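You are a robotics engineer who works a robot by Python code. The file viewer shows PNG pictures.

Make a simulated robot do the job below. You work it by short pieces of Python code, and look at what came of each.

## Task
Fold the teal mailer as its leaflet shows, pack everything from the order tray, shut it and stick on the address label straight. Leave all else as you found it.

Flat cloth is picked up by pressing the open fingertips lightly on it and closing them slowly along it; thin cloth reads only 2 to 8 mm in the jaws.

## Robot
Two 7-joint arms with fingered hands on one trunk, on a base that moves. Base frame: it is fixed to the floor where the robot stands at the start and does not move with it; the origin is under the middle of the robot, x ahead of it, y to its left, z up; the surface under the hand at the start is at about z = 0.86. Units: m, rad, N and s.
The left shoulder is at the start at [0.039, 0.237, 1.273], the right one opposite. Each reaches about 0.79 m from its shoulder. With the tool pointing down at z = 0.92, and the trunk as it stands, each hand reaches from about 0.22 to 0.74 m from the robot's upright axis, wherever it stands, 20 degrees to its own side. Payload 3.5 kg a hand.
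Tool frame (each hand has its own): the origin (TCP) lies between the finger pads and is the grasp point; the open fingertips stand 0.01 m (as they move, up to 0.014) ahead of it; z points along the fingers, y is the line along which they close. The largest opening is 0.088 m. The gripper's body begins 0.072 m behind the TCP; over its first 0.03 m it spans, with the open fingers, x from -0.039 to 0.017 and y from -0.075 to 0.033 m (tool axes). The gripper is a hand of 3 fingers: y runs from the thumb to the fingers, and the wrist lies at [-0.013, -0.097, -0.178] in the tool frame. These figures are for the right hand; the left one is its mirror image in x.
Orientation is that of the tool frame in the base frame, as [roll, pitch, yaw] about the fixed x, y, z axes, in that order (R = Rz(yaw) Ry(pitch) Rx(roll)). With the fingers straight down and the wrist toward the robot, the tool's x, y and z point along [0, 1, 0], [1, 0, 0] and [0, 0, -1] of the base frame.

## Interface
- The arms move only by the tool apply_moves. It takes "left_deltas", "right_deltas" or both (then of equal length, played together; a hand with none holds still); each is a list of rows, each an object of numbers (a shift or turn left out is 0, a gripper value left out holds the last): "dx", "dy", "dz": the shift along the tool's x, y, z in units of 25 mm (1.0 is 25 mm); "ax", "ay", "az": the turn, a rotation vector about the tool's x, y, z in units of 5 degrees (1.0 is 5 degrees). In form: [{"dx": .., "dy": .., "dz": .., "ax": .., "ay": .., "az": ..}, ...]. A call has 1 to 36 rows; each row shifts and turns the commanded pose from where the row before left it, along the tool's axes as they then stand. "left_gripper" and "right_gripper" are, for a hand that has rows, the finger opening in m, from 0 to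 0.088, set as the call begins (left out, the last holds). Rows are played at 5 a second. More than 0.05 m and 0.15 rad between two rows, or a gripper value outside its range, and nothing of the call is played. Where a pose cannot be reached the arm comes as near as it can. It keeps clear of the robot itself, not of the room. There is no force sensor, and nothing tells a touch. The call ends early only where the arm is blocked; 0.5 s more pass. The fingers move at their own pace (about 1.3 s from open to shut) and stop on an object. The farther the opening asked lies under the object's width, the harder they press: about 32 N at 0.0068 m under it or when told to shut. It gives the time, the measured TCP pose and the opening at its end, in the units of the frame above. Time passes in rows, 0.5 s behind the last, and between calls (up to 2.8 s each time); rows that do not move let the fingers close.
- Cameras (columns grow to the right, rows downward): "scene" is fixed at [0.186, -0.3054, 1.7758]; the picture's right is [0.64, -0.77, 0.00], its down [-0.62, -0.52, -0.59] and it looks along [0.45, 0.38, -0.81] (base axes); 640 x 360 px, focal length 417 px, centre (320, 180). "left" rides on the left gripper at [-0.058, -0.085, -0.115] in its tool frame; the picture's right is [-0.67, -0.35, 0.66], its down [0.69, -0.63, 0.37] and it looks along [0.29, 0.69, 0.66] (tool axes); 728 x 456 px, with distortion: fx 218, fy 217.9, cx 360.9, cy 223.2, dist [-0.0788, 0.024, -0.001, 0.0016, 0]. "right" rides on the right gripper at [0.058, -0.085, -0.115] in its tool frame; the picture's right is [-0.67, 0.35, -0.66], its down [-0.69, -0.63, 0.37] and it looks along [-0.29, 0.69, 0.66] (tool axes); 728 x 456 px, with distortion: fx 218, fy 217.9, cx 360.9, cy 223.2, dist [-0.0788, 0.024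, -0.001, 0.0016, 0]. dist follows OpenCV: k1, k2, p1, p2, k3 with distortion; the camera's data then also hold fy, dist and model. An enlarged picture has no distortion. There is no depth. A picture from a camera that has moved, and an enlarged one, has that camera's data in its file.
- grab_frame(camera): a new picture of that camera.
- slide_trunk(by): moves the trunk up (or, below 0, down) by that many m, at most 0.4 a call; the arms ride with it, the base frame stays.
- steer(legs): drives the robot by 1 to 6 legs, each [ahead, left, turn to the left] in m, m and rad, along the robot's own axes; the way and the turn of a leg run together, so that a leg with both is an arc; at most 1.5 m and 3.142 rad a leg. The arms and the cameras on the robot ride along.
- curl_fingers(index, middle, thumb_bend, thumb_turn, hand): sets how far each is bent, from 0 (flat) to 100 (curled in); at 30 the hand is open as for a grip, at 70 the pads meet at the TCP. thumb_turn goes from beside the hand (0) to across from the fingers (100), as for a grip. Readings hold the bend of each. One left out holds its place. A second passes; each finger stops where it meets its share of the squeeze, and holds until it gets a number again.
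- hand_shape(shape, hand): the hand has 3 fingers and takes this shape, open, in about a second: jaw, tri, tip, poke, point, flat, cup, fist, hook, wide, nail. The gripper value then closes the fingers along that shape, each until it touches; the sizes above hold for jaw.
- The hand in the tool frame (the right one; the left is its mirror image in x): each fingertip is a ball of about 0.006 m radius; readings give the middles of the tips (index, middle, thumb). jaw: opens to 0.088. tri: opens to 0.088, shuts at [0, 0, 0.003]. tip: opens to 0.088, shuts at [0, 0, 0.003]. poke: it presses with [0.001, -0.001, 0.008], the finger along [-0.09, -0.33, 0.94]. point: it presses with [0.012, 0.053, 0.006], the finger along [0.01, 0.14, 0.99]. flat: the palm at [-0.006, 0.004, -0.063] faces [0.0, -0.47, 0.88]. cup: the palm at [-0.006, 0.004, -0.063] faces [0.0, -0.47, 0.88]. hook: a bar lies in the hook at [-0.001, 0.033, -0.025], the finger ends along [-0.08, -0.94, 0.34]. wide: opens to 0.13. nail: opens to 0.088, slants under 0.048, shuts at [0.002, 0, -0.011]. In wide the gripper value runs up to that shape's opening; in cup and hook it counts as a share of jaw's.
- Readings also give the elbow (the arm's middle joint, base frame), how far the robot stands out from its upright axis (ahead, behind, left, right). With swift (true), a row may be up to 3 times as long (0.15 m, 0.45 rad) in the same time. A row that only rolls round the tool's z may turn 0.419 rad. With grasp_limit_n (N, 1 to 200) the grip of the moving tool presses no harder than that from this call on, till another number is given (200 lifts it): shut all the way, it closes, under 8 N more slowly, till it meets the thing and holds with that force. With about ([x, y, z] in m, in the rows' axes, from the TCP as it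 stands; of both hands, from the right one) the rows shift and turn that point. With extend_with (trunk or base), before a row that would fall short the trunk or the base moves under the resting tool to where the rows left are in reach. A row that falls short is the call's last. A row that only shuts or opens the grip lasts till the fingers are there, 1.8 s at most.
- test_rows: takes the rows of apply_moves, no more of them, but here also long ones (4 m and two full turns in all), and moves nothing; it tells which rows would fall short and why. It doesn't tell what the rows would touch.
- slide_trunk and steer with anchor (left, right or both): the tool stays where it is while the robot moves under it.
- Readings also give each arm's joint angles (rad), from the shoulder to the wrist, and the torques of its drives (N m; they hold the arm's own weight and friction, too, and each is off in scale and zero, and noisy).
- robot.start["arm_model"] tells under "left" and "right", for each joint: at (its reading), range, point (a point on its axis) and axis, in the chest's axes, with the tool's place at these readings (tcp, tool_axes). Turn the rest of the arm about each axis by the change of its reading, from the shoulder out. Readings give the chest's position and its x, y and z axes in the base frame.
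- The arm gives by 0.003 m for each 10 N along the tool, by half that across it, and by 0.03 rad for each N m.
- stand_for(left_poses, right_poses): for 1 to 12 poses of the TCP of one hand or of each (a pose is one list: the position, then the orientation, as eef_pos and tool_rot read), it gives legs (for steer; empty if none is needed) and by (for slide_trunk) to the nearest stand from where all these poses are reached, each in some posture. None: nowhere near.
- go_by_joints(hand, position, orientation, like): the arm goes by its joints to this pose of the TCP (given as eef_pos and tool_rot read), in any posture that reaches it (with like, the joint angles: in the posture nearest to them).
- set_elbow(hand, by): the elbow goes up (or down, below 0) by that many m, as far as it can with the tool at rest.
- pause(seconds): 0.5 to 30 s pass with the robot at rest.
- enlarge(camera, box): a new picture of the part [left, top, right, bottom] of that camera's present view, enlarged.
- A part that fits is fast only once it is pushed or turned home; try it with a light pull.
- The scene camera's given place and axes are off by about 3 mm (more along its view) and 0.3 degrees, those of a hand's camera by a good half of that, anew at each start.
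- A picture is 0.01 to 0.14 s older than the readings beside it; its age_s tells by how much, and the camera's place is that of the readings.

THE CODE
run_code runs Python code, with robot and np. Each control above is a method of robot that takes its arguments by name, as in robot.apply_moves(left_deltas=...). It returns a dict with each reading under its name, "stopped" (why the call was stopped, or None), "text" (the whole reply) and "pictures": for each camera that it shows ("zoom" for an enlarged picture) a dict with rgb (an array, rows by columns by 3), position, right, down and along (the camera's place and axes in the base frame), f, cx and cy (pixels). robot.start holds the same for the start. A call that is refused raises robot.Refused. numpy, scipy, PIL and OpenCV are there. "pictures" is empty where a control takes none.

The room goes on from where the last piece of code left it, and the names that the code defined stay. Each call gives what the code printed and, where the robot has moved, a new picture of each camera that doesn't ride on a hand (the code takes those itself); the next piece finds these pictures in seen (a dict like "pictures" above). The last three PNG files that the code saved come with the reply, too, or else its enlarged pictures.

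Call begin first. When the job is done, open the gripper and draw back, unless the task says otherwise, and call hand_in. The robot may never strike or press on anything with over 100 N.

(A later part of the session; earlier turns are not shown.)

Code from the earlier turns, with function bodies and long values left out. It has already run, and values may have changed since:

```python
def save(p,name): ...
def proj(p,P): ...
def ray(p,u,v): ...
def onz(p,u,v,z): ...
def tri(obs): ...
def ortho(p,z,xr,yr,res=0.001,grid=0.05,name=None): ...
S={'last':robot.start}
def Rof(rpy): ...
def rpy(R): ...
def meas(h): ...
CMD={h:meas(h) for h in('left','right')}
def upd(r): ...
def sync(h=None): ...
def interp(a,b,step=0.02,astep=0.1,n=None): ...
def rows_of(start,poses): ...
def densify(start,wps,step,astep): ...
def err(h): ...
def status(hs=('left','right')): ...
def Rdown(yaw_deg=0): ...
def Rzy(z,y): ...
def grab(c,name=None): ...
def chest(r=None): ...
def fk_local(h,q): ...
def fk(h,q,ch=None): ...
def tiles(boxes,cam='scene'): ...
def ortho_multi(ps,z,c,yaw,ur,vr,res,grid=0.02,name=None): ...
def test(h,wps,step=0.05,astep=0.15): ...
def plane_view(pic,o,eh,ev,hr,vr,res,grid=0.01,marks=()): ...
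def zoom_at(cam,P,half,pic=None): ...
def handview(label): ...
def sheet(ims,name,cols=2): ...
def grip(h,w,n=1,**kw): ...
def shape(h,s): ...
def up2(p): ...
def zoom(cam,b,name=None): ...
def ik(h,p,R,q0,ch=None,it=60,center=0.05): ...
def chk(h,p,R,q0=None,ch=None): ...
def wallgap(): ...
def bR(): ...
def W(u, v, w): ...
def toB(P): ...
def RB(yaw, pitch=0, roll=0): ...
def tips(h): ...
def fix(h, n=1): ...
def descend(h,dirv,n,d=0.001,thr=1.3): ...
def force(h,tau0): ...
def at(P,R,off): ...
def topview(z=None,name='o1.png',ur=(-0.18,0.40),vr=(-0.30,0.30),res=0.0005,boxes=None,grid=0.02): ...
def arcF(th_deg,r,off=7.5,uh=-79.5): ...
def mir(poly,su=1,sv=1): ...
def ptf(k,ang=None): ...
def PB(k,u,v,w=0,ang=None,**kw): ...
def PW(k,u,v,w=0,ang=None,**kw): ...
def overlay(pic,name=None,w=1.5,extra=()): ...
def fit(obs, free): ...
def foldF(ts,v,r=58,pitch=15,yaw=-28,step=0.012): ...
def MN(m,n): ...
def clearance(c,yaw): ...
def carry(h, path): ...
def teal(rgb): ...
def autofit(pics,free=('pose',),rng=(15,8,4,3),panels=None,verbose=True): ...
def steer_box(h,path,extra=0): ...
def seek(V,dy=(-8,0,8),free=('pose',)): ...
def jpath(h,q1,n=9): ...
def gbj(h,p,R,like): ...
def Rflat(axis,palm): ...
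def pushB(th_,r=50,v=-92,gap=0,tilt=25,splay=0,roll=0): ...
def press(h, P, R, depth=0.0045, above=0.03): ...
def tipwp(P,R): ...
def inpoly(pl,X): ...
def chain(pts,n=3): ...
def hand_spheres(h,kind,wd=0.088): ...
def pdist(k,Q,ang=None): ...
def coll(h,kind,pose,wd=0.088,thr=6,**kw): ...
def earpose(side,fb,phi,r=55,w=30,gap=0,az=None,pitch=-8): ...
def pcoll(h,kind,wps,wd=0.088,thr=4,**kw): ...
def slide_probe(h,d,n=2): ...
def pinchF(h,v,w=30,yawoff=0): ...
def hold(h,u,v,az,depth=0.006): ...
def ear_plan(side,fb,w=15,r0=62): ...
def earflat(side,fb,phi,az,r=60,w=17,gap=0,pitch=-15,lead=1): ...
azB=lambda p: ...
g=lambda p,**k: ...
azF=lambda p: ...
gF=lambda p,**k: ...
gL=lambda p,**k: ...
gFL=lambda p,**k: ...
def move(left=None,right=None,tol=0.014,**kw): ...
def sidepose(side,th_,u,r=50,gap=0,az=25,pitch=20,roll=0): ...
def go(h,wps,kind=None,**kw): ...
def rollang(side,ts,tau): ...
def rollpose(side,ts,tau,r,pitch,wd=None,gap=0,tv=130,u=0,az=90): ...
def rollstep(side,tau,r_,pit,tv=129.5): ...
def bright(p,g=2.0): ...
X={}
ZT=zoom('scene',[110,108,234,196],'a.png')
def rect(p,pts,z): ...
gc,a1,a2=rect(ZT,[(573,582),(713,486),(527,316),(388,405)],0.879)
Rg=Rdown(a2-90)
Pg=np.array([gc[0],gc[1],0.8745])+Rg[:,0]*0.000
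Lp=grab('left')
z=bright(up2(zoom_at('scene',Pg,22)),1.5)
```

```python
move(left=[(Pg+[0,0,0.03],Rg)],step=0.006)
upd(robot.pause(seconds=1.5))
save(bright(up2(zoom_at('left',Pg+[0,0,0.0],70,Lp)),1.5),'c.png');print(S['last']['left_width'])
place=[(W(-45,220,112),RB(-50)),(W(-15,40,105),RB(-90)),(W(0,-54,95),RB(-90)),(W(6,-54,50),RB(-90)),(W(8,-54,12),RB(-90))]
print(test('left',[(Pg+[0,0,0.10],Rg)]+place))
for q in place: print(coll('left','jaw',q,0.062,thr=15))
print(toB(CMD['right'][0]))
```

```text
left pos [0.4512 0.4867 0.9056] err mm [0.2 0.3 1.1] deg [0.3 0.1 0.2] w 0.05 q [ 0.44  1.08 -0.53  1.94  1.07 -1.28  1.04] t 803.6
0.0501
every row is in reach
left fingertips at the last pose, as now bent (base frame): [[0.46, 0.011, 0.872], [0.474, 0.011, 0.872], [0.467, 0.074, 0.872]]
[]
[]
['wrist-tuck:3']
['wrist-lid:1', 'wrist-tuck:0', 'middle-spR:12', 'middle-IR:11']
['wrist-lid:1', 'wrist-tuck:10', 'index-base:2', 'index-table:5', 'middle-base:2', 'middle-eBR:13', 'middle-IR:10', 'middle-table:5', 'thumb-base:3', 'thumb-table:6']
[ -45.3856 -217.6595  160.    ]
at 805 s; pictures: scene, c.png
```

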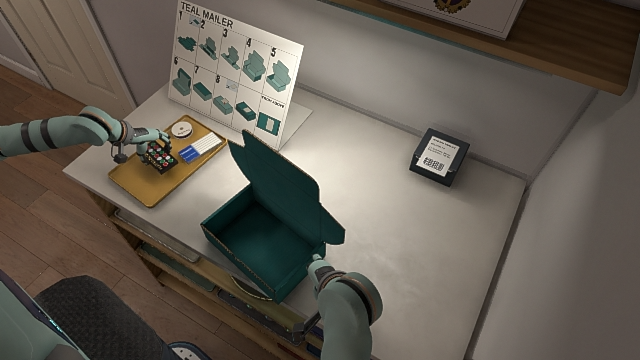

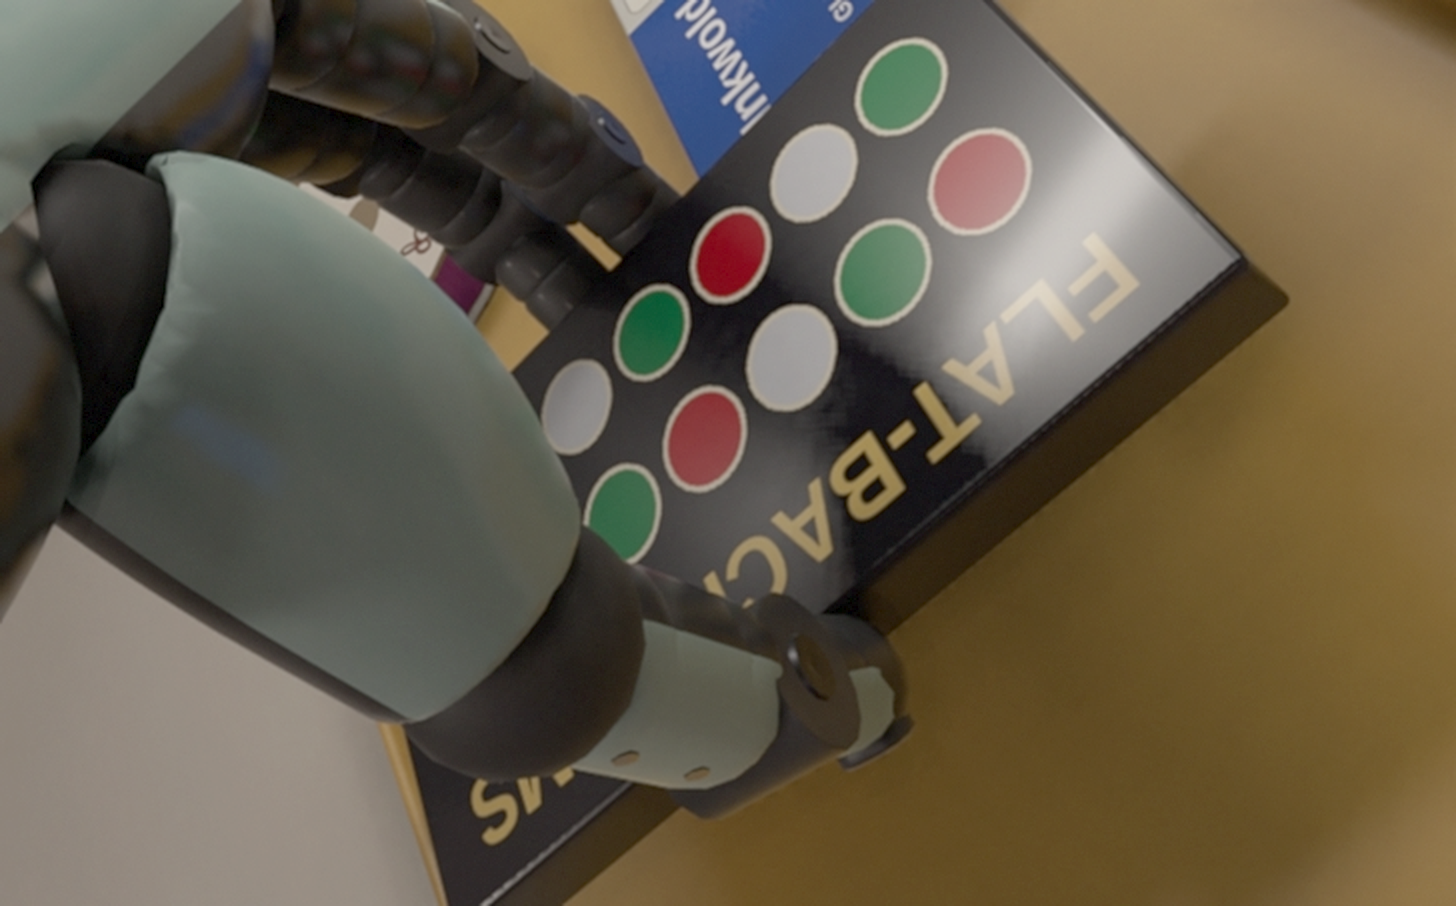

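```python
place=[(W(-45,220,112),RB(-50)),(W(-15,40,105),RB(-88,0,3)),(W(-4,-54,95),RB(-88,0,3)),(W(5,-54,50),RB(-89,0,3)),(W(8,-54,20),RB(-89,0,2))]
move(left=[(Pg+[0,0,0.10],Rg)],step=0.01,quiet=True)
move(left=place[:2],step=0.012,astep=0.06)
assert S['last']['left_width']>0.0488
move(left=place[2:],step=0.008);fix('left')
p=up2(zoom_at('scene',W(0,0,60),75));overlay(bright(p,1.5),'a.png')
save(bright(up2(grab('left')),1.5),'c.png')
```

```text
left pos [0.4459 0.135  0.9677] err mm [1.5 0.1 0.2] deg [-0.   0.1  0.4] w 0.0502 q [ 1.06  0.41 -0.85  1.55  1.73 -1.47 -0.11] t 814.4
left pos [0.4663 0.0422 0.8808] err mm [ 0.9  1.8 -1.7] deg [0.2 0.3 0. ] w 0.0501 q [ 1.1   0.04 -0.9   0.99  1.6  -1.27 -0.42] t 819.3
at 820 s; pictures: scene, a.png, c.png
```

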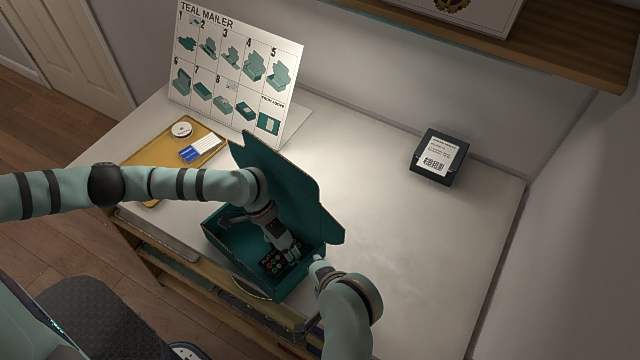

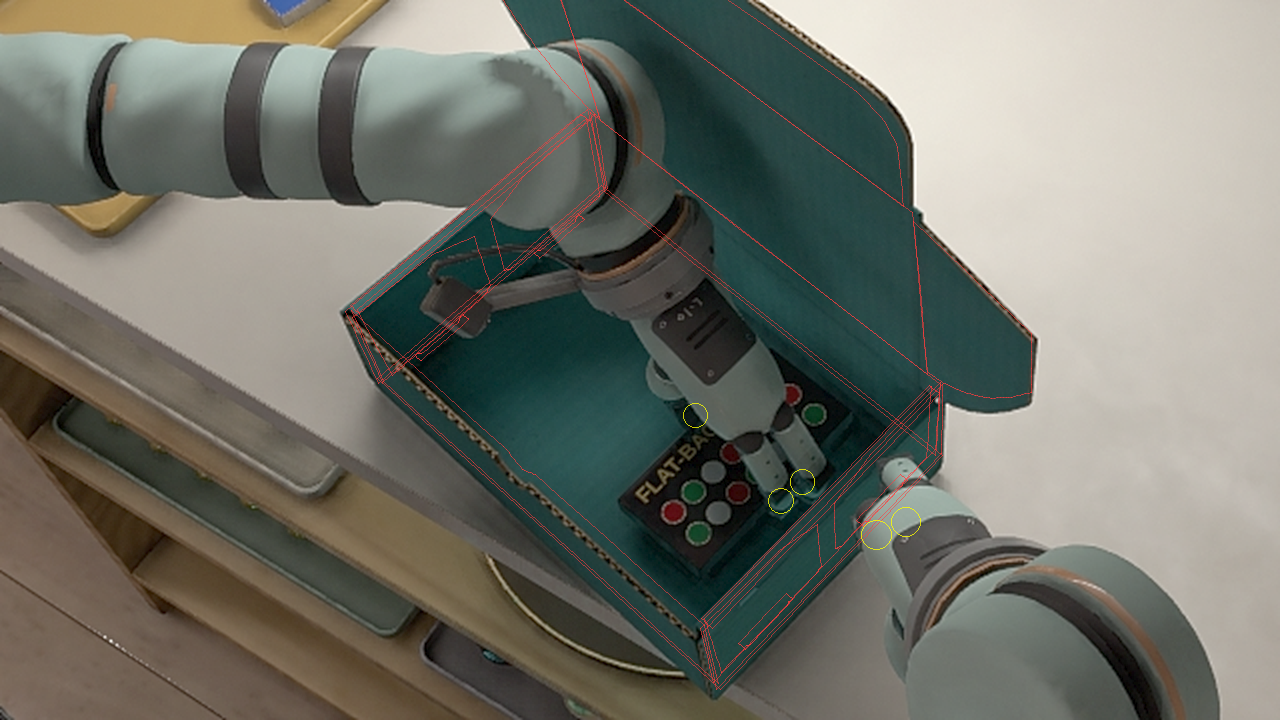

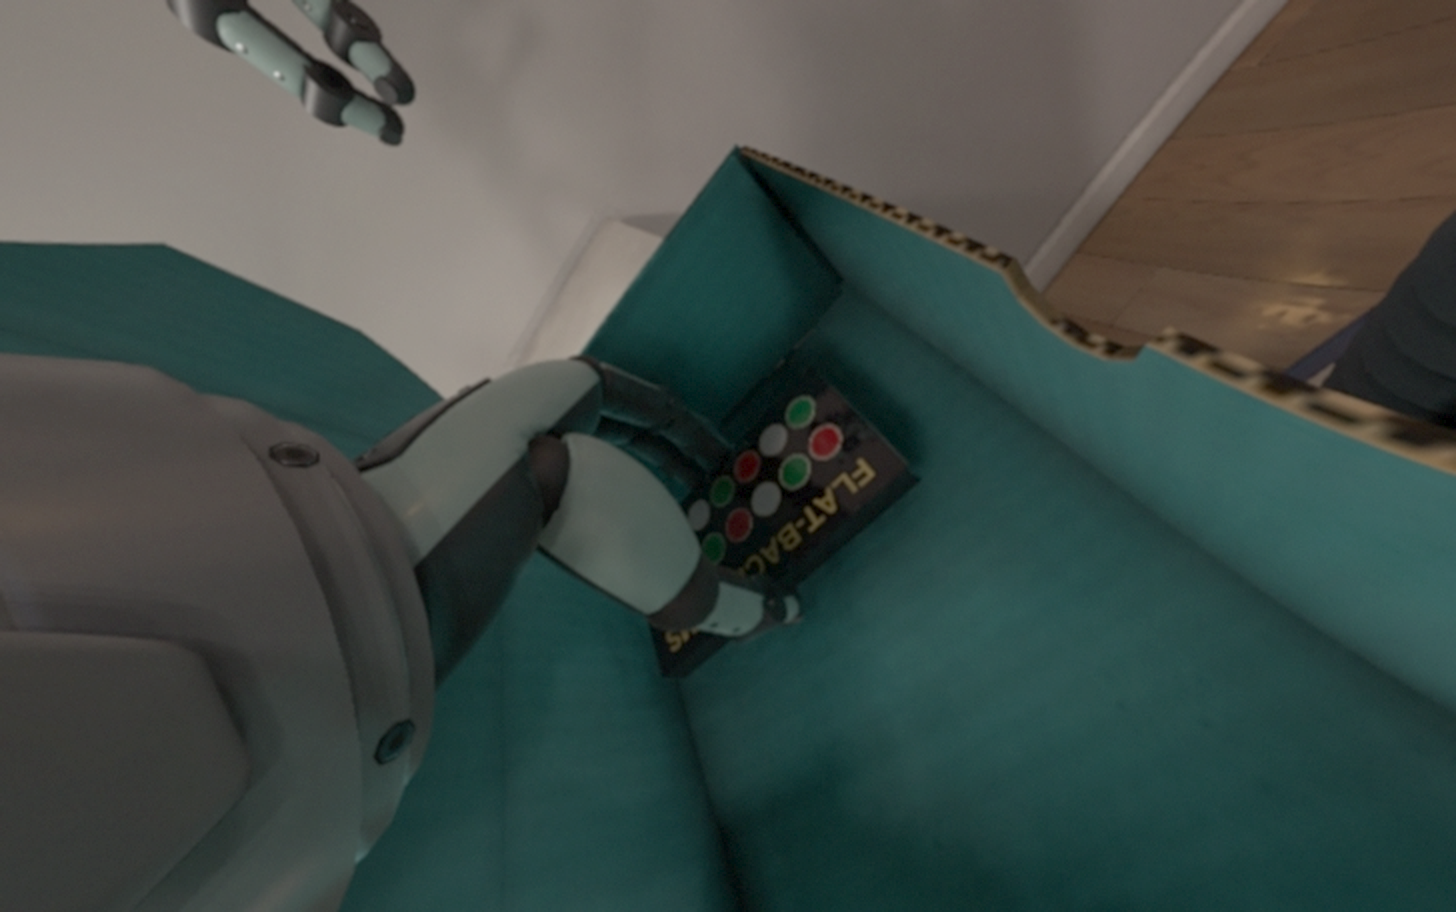

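```python
move(left=[(W(10,-57,11),RB(-89,0,2))],step=0.004)
grip('left',0.062,n=2)
move(left=[(W(6,-55,45),RB(-89,0,3))],step=0.008,quiet=True)
move(left=[(W(-6,-50,100),RB(-88,0,3)),(W(-25,40,115),RB(-88,0,3)),(W(-50,230,125),RB(-80))],quiet=True)
uc=np.mean([X[k] for k in('glue near-right','glue near-left','glue far-left','glue far-right')],0);print(uc)
Ru=Rdown(-97.2);Pu=np.array([uc[0],uc[1],0.875])-Ru[:,0]*0.006
go('left',[(Pu+[-0.02,0,0.10],Ru),(Pu+[0,0,0.022],Ru)],lg=0.058);fix('left')
print(np.round(tips('left'),4))
Lp=grab('left');overlay(up2(zoom_at('left',Pu,90,Lp)),'a.png',extra=[X[k] for k in X if 'glue' in k])
z=bright(up2(zoom_at('scene',Pu,22)),1.5);overlay(z,'b.png')
```

```text
left pos [0.4669 0.0358 0.8746] err mm [-0.4 -1.5  1.1] deg [-0.1  0.1 -0. ] w 0.0498 q [ 1.1   0.02 -0.9   0.95  1.59 -1.24 -0.45] t 820.8
[0.5579 0.4485 0.8783]
left pos [0.5531 0.4491 0.8955] err mm [ 1.1 -0.2 -1.5] deg [-0.3 -0.2 -0. ] w 0.0584 q [ 1.23  0.48 -0.56  0.19  2.14 -1.92 -1.32] t 831.1
[[0.5438 0.4175 0.8929]
 [0.5593 0.4156 0.894 ]
 [0.5578 0.4858 0.8938]]
at 832 s; pictures: scene, a.png, b.png
```

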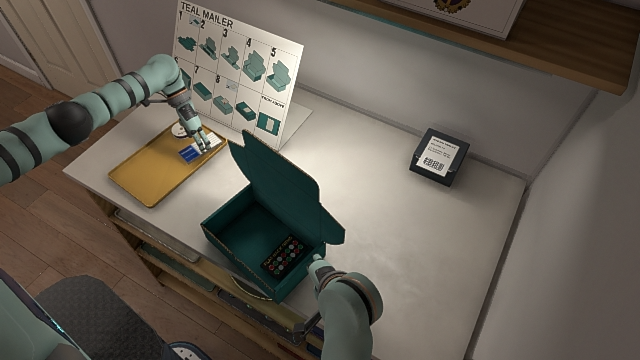

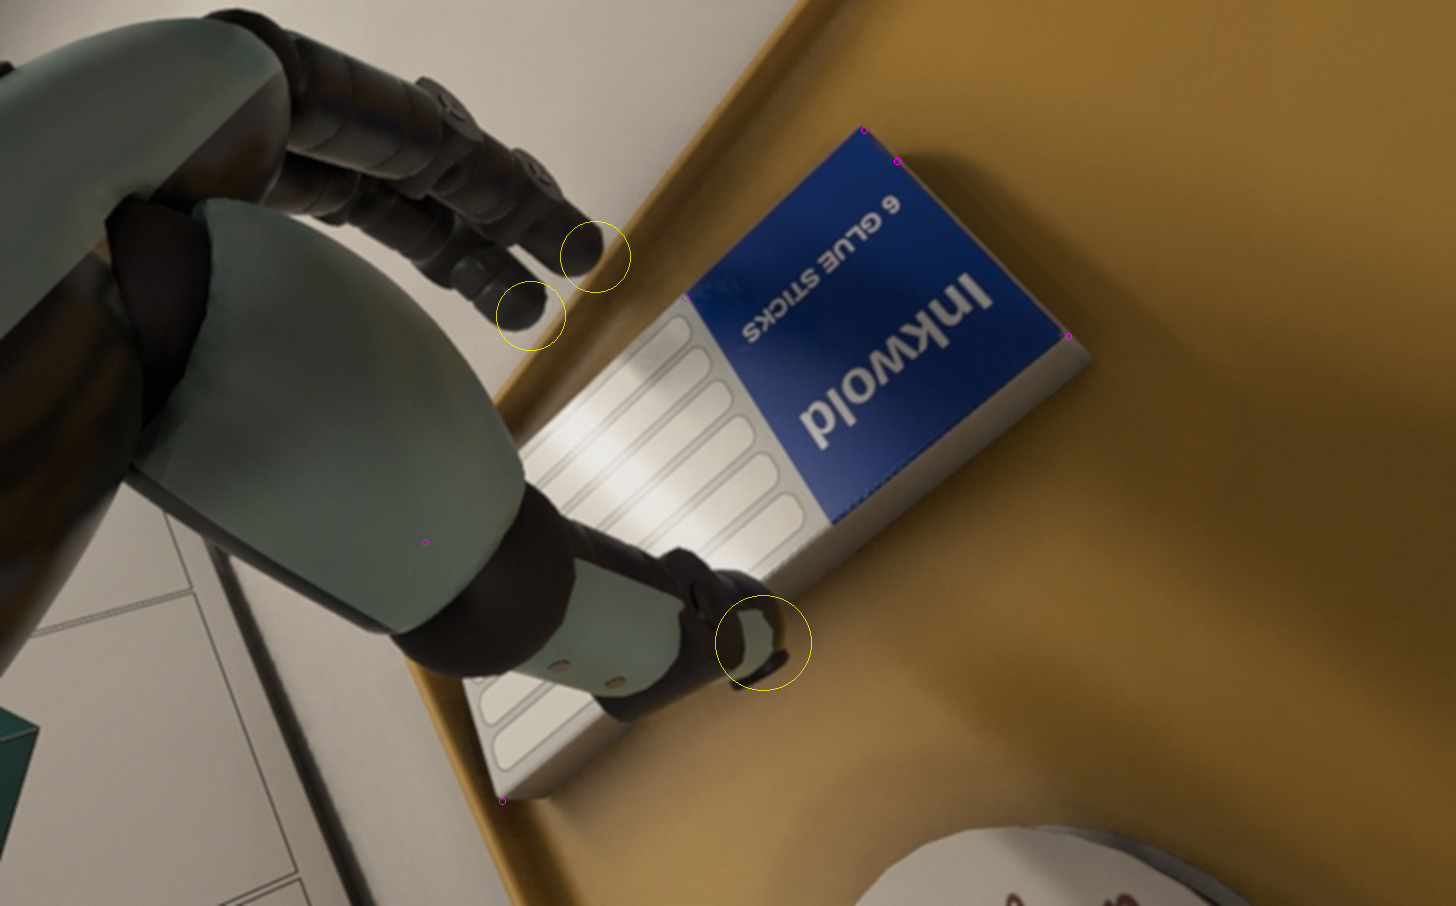

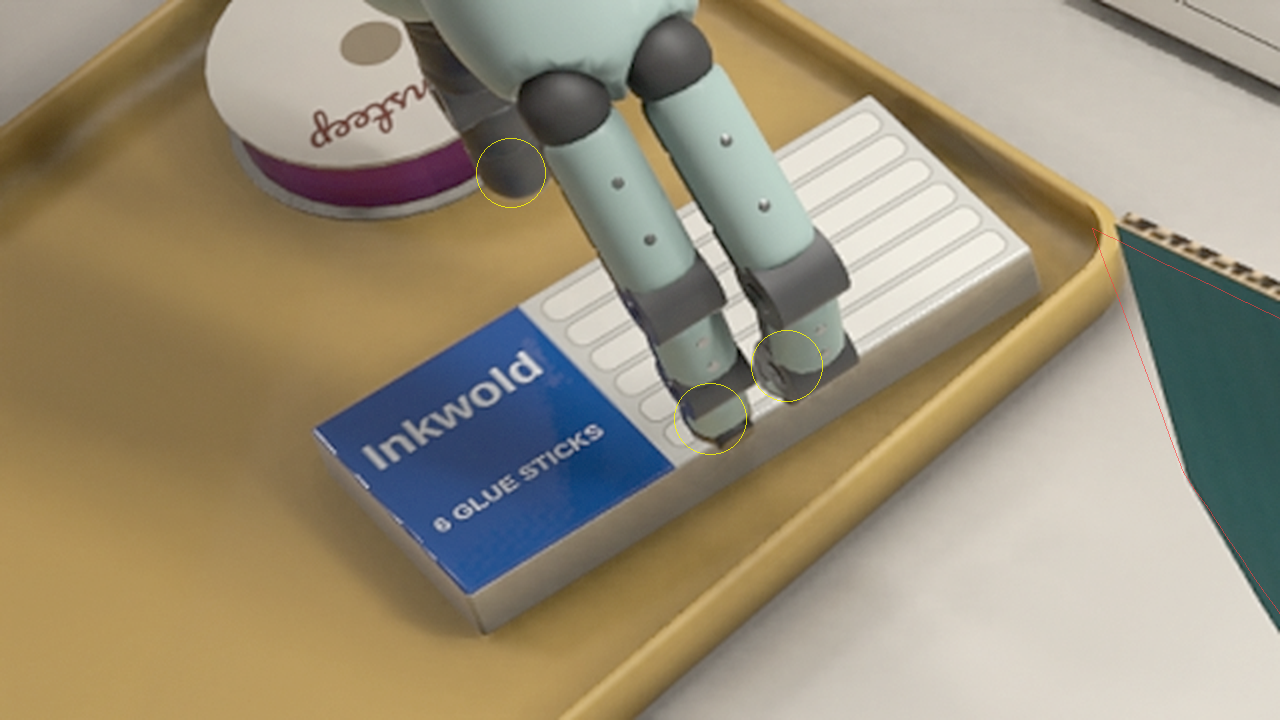

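```python
t=test('left',[(Pu,Ru)]);print(t)
if 'every row' in t:
    move(left=[(Pu-[0,0.0007,0],Ru)],step=0.005)
    print(np.round(tips('left'),4))
    grip('left',0.042,n=3);print(S['last']['left_width'],np.round(tips('left'),4))
    move(left=[(Pu+[0,0,0.012],Ru)],step=0.003)
    Lp=grab('left');save(up2(zoom_at('left',Pu,90,Lp)),'a.png')
    z=bright(up2(zoom_at('scene',Pu,22)),1.5);save(z,'b.png')
```

```text
left hand would fall short: row 1 (row 1: the arm is stretched; short by 0.011 m and 0.0 rad; the last pose is in reach with the trunk moved by -0.1 m; with extend_with the robot looks for a place from which the rows are in reach)
left fingertips at the last pose, as now bent (base frame): [[0.541, 0.415, 0.874], [0.556, 0.413, 0.875], [0.554, 0.484, 0.875]]
at 832 s; pictures: scene
```

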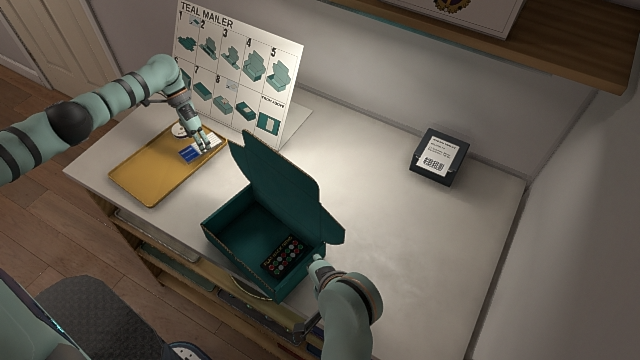

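```python
move(left=[(Pu+[-0.05,0,0.07],Ru)],quiet=True)
upd(robot.steer(legs=[[0.04,0.0,0]]));sync('left');sync('right');print(S['last']['robot x, y, heading'])
go('left',[(Pu+[0,0,0.022],Ru)]);fix('left');print(np.round(tips('left'),4))
t=test('left',[(Pu,Ru)]);print(t)
Lp=grab('left');overlay(up2(zoom_at('left',Pu,90,Lp)),'a.png',extra=[X[k] for k in X if 'glue' in k])
```

```text
[0.0285, 0.1637, 0.049]
left pos [0.5483 0.448  0.8996] err mm [-3.7 -1.3  2.6] deg [ 0.1  0.2 -0. ] w 0.0584 q [ 0.93  0.73 -0.61  0.96  2.25 -1.86 -0.96] t 835.7
[[0.5424 0.4148 0.8924]
 [0.5579 0.4129 0.8936]
 [0.5564 0.483  0.8928]]
every row is in reach
left fingertips at the last pose, as now bent (base frame): [[0.544, 0.414, 0.87], [0.558, 0.412, 0.871], [0.557, 0.483, 0.871]]
at 836 s; pictures: scene, a.png
```

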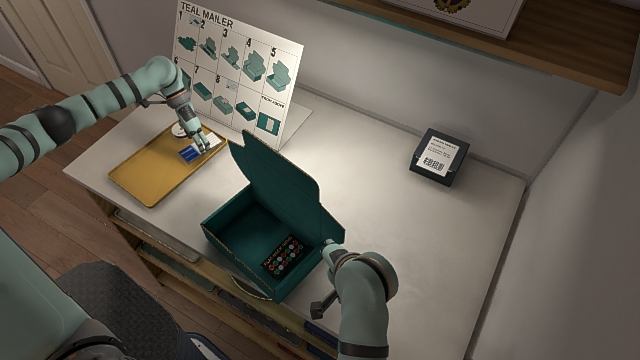

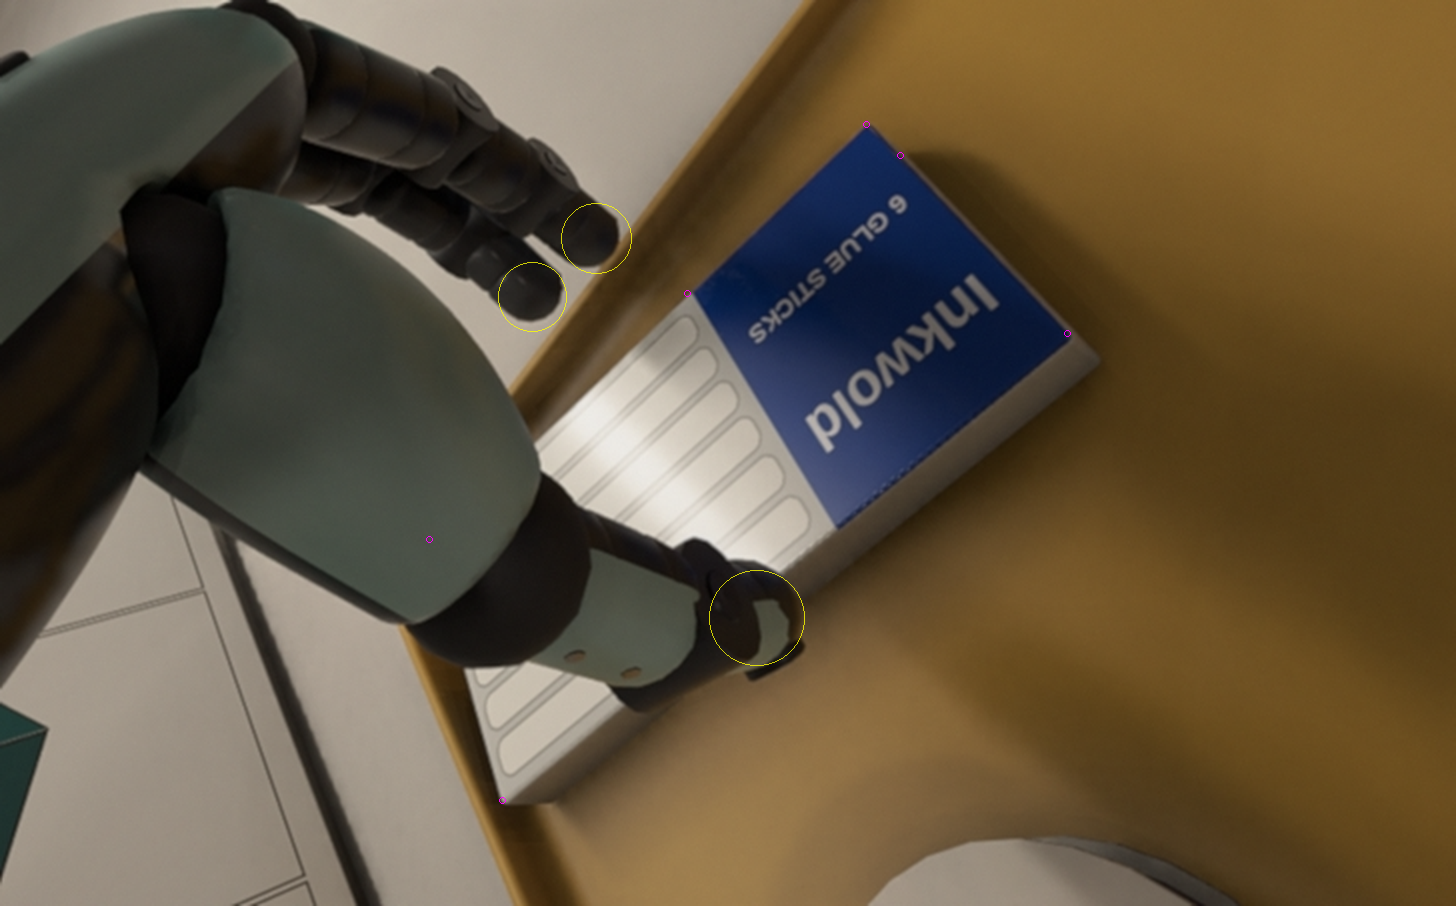

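```python
move(left=[(Pu+[0,0.001,0],Ru)],step=0.005)
print(np.round(tips('left'),4))
grip('left',0.042,n=3);print(S['last']['left_width'],np.round(tips('left'),4))
move(left=[(Pu+[0,0.002,0.014],Ru)],step=0.003)
Lp=grab('left');save(up2(zoom_at('left',Pu,90,Lp)),'a.png')
z=bright(up2(zoom_at('scene',Pu,22)),1.5);save(z,'b.png')
```

```text
left pos [0.5535 0.4509 0.8747] err mm [ 1.5  0.6 -0.3] deg [-0.3 -0.1 -0. ] w 0.0581 q [ 0.93  0.68 -0.61  0.84  2.21 -1.84 -1.06] t 837.9
[[0.5436 0.4174 0.8709]
 [0.5585 0.4157 0.8723]
 [0.5576 0.4856 0.8713]]
0.0438 [[0.5446 0.4233 0.8712]
 [0.5592 0.4208 0.8711]
 [0.5575 0.4795 0.8719]]
left pos [0.5509 0.4495 0.887 ] err mm [-1.1 -1.8 -2. ] deg [-0.2 -0.1 -0. ] w 0.0439 q [ 0.93  0.7  -0.61  0.9   2.22 -1.85 -1.02] t 841.7
at 842 s; pictures: scene, a.png, b.png
```

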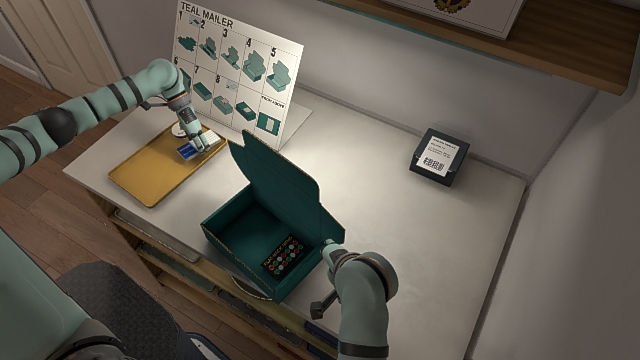

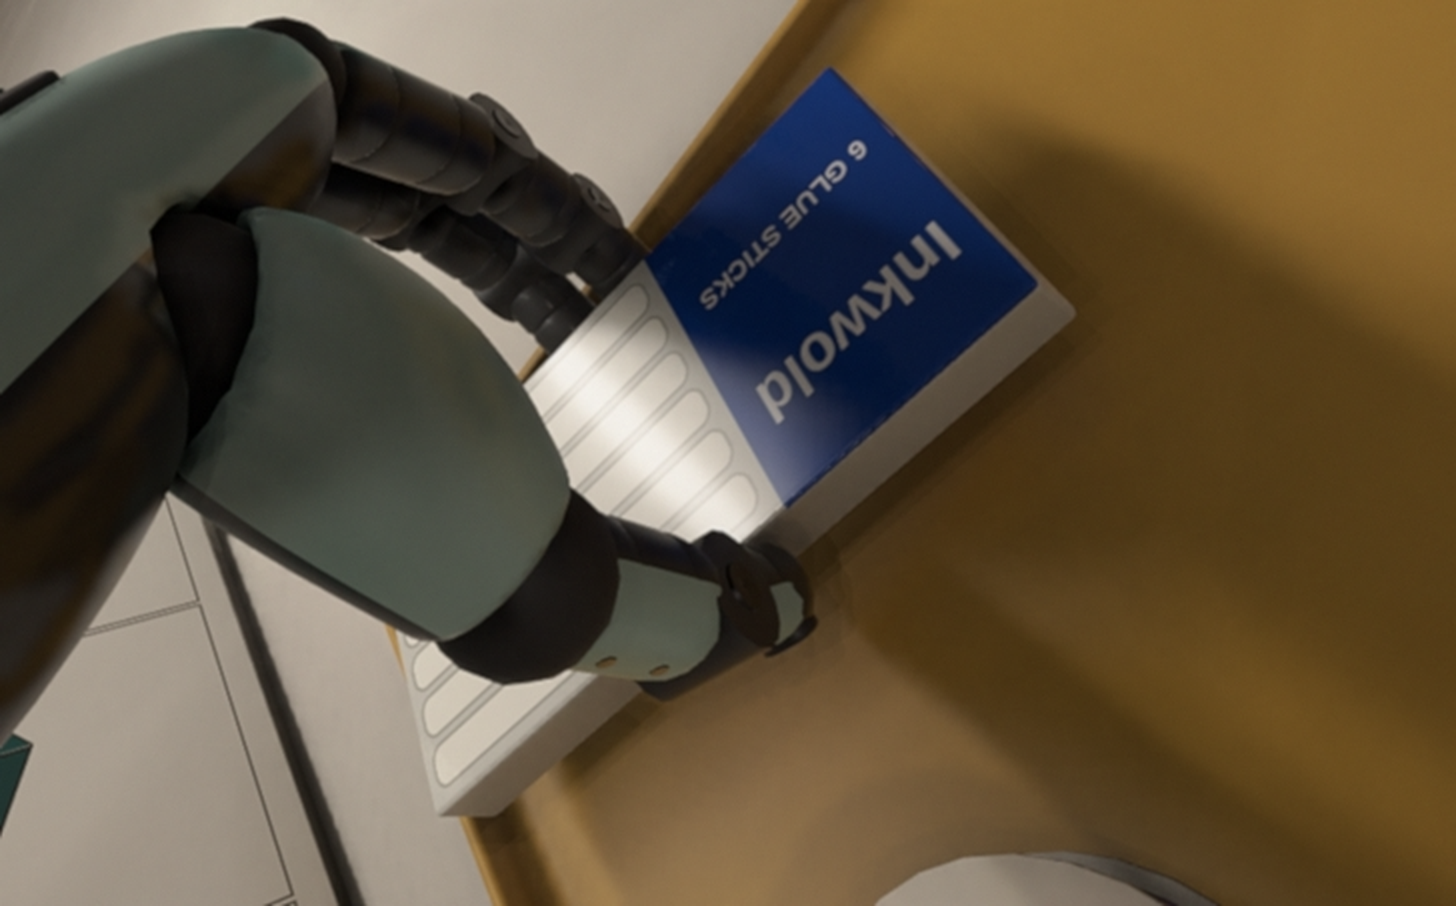

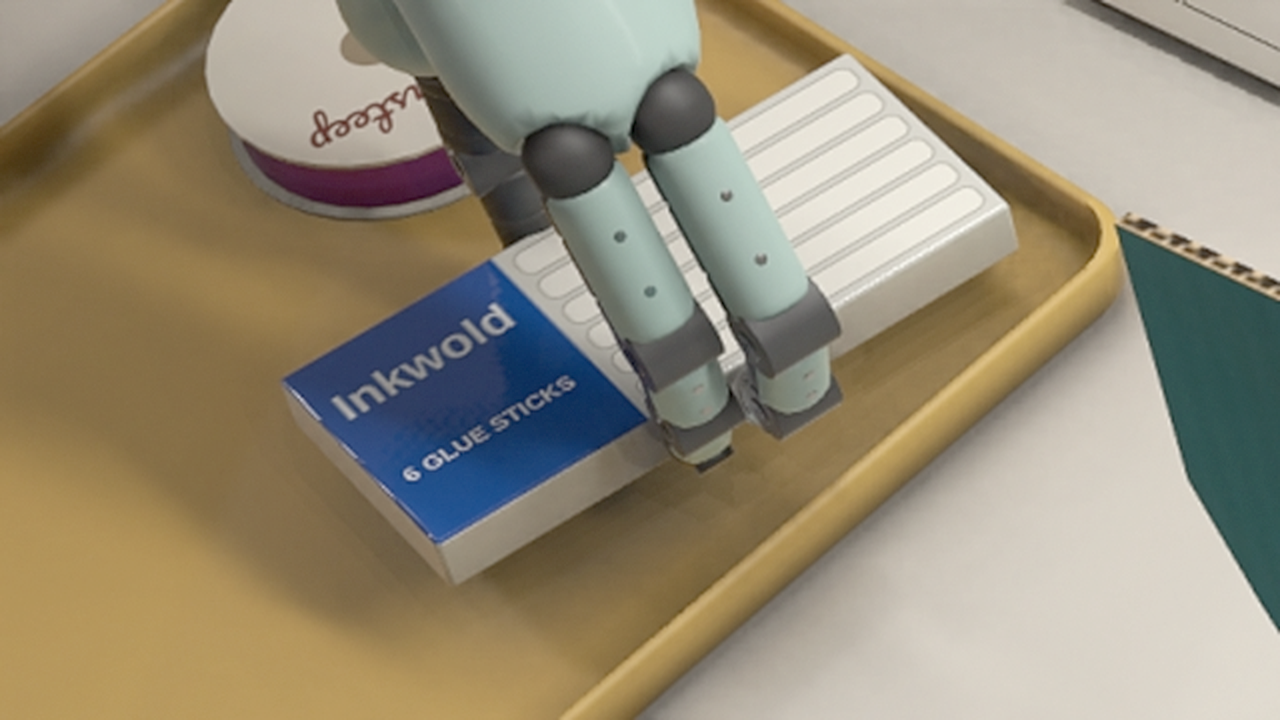

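```python
place=[(W(-45,240,112),RB(-85)),(W(-25,80,105),RB(-88,0,3)),(W(-6,13,95),RB(-88,0,3)),(W(3,13,50),RB(-89,0,3)),(W(6,13,24),RB(-89,0,2))]
w0=[(Pu+[-0.01,0,0.05],Ru),(Pu+[-0.08,0,0.09],Ru)]
print(test('left',w0+place))
move(left=w0,step=0.01,quiet=True)
move(left=place[:2],step=0.012,astep=0.06)
assert S['last']['left_width']>0.0428
move(left=place[2:],step=0.008);fix('left')
p=up2(zoom_at('scene',W(0,0,30),55));overlay(bright(p,1.5),'a.png')
save(bright(up2(grab('left')),1.5),'c.png')
```

```text
every row is in reach
left fingertips at the last pose, as now bent (base frame): [[0.461, 0.078, 0.882], [0.475, 0.078, 0.883], [0.466, 0.136, 0.884]]
left pos [0.4367 0.1725 0.9647] err mm [ 1.4 -2.6 -2.8] deg [-0.3 -0.4  0.4] w 0.0438 q [ 0.95  0.56 -0.84  1.84  1.7  -1.47  0.  ] t 851.0
left pos [0.4682 0.1085 0.8841] err mm [ 3.3  1.1 -2.4] deg [-0.5 -0.5  0.3] w 0.0439 q [ 0.94  0.29 -0.92  1.44  1.56 -1.33 -0.24] t 855.2
at 856 s; pictures: scene, a.png, c.png
```

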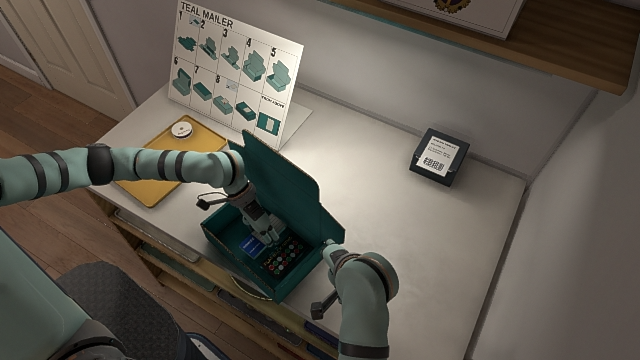

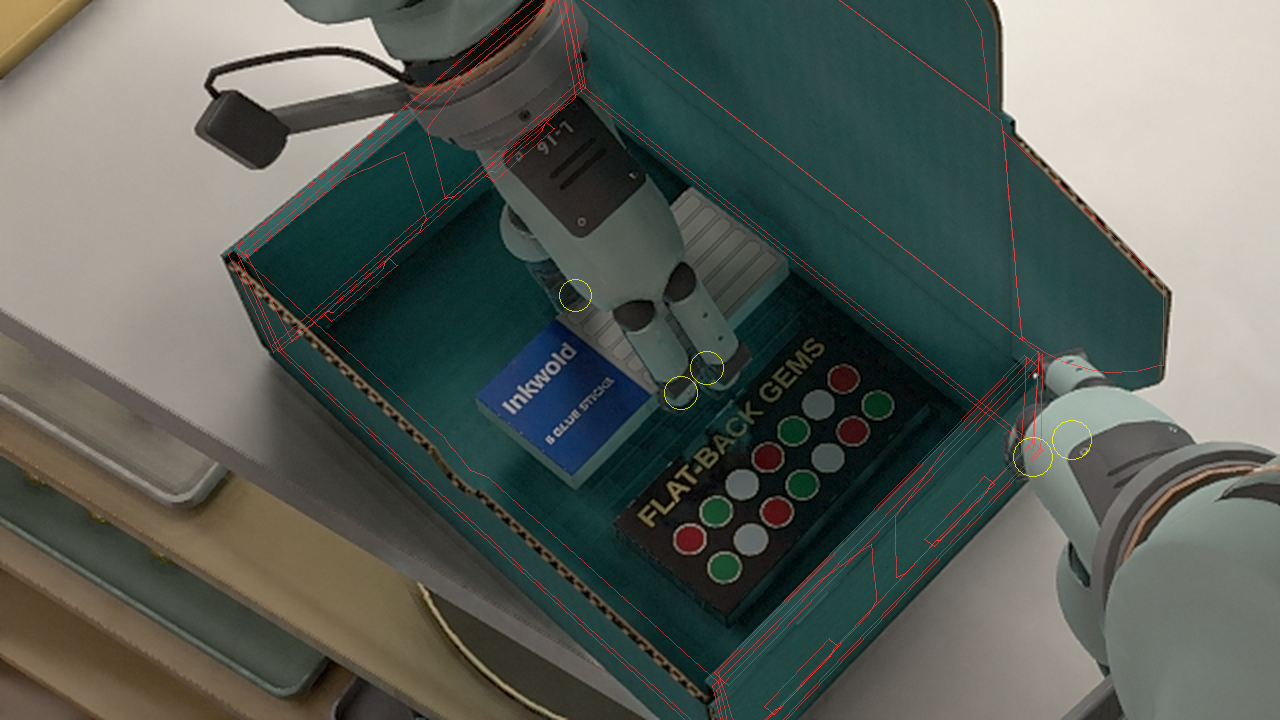

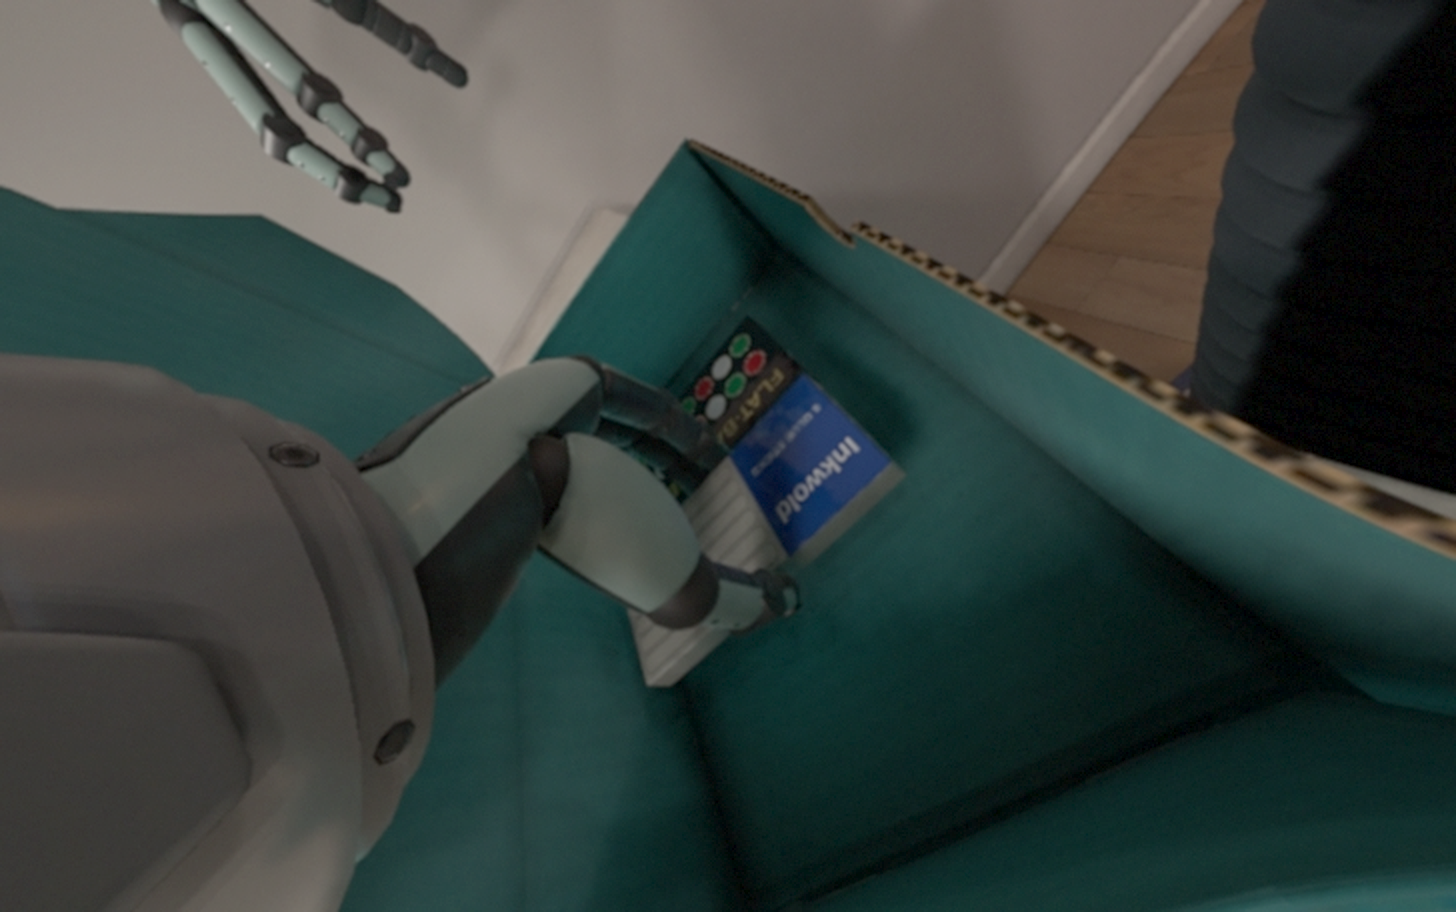

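```python
move(left=[(W(7,10,10.5),RB(-89,0,2))],step=0.004)
grip('left',0.055,n=2)
move(left=[(W(3,10,45),RB(-89,0,3))],step=0.008,quiet=True)
move(left=[(W(-8,14,100),RB(-88,0,3)),(W(-35,90,115),RB(-85,0,3)),(W(-50,260,125),RB(-50))],quiet=True)
Rs=Rdown(-15);Ps=np.array([0.567,0.541,0.8755])
go('left',[(Ps+[-0.04,-0.02,0.10],Rs),(Ps+[0,0,0.026],Rs)],lg=0.068);fix('left')
print(np.round(tips('left'),4))
ring=[[0.567+0.029*np.cos(a),0.541+0.029*np.sin(a),0.8815] for a in np.linspace(0,2*np.pi,24)]
Lp=grab('left');overlay(up2(zoom_at('left',Ps,80,Lp)),'a.png',extra=np.array(ring))
z=bright(up2(zoom_at('scene',Ps,22)),1.5);overlay(z,'b.png',extra=np.array(ring))
```

```text
left pos [0.4642 0.1028 0.8744] err mm [-1.6 -1.6  1.4] deg [ 0.3  0.1 -0.2] w 0.0442 q [ 0.94  0.27 -0.93  1.4   1.56 -1.32 -0.26] t 857.2
left pos [0.5669 0.5372 0.9058] err mm [-0.1 -3.8  4.3] deg [ 0.3  0.3 -0.3] w 0.0665 q [ 0.61  0.99 -0.5   1.49  1.38 -1.13  0.36] t 868.3
[[0.603  0.5275 0.8994]
 [0.6072 0.5419 0.8981]
 [0.5278 0.5529 0.8998]]
at 869 s; pictures: scene, a.png, b.png
```

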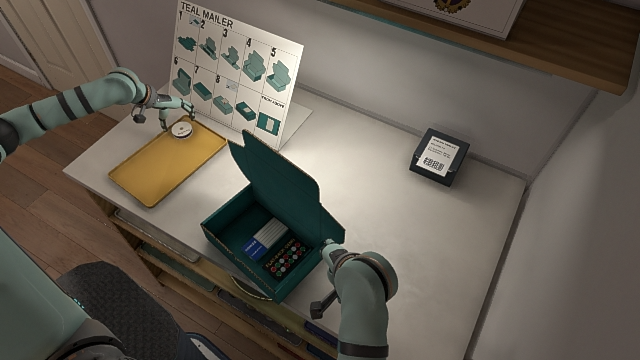

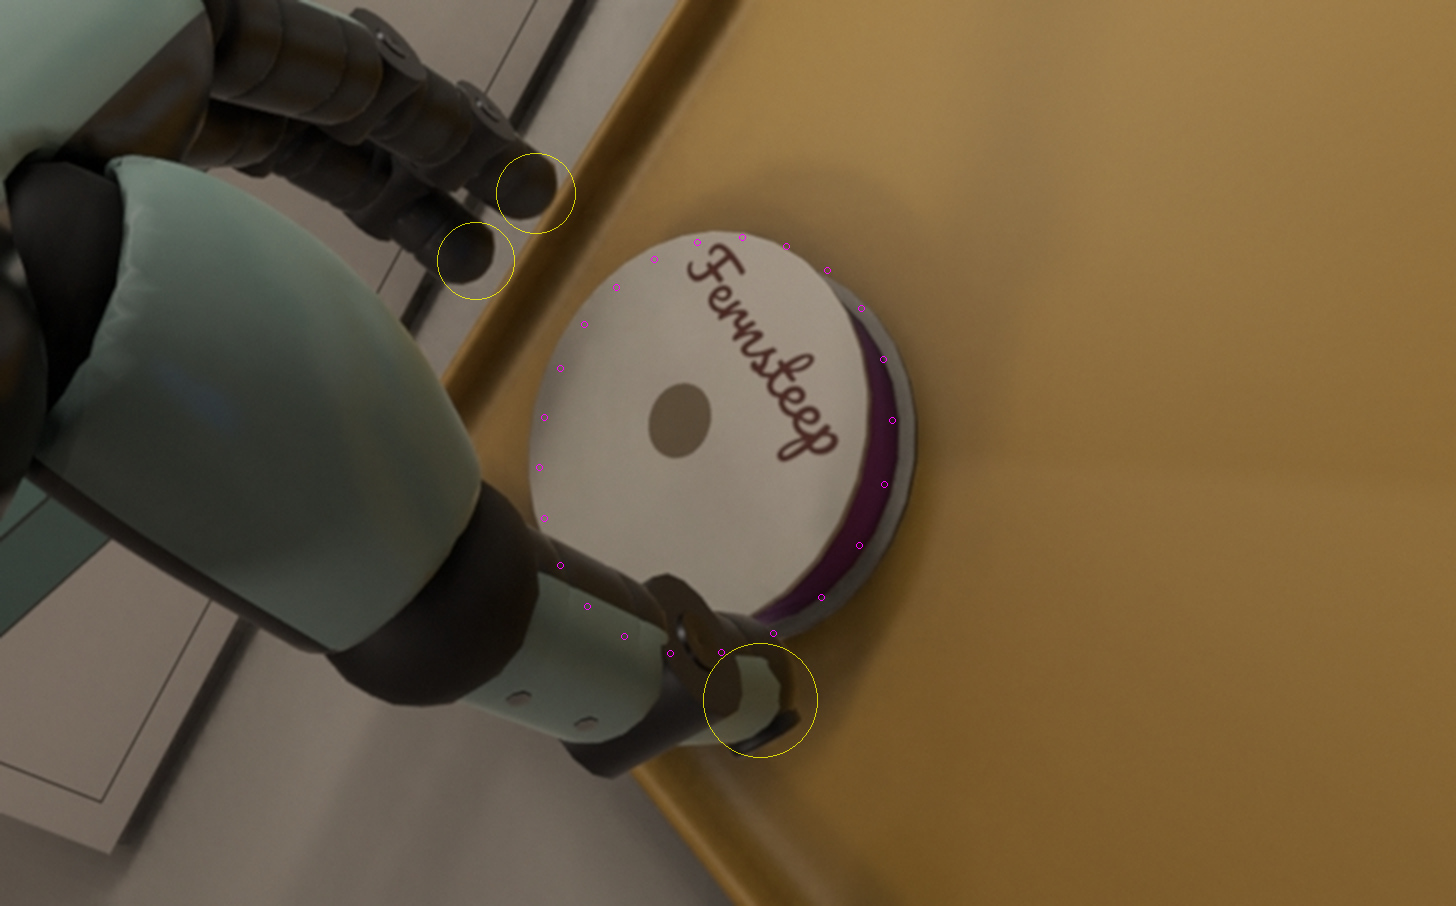

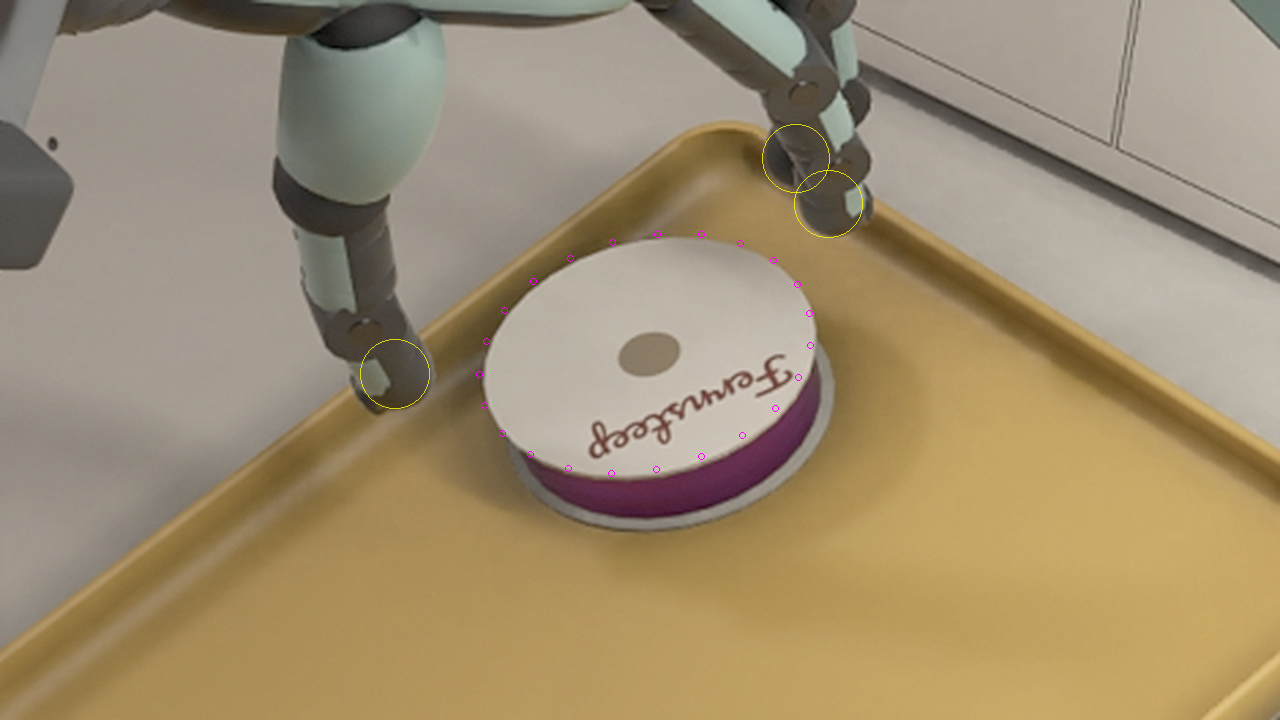

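```python
zl=up2(zoom_at('left',Ps,80,Lp))
c,r=tri([(zl,680,420),(z,650,354)]);print(c,r)
Ps=np.array([c[0],c[1],0.8755])-Rs[:,0]*0.001
move(left=[(Ps+[0,0,0.02],Rs)],quiet=True)
move(left=[(Ps,Rs)],step=0.005)
print(np.round(tips('left'),4))
grip('left',0.049,n=3);print(S['last']['left_width'],np.round(tips('left'),4))
move(left=[(Ps+[0,0,0.014],Rs)],step=0.003)
Lp=grab('left');save(up2(zoom_at('left',Ps,90,Lp)),'a.png')
z=bright(up2(zoom_at('scene',Ps,22)),1.5);save(z,'b.png')
```

```text
[0.5682 0.5405 0.8824] [0.0015 0.0015]
left pos [0.5679 0.5399 0.876 ] err mm [0.  0.4 0.5] deg [-0.   0.   0.2] w 0.0665 q [ 0.58  0.95 -0.5   1.43  1.33 -1.06  0.3 ] t 870.6
[[0.6051 0.5245 0.8734]
 [0.6093 0.5389 0.8722]
 [0.5299 0.5499 0.8738]]
0.0514 [[0.5973 0.5265 0.8733]
 [0.6017 0.5415 0.8735]
 [0.5369 0.5479 0.8741]]
left pos [0.5663 0.5394 0.8892] err mm [-1.6 -0.1 -0.3] deg [-0.   0.   0.2] w 0.0511 q [ 0.59  0.97 -0.5   1.46  1.35 -1.09  0.34] t 873.2
at 873 s; pictures: scene, a.png, b.png
```

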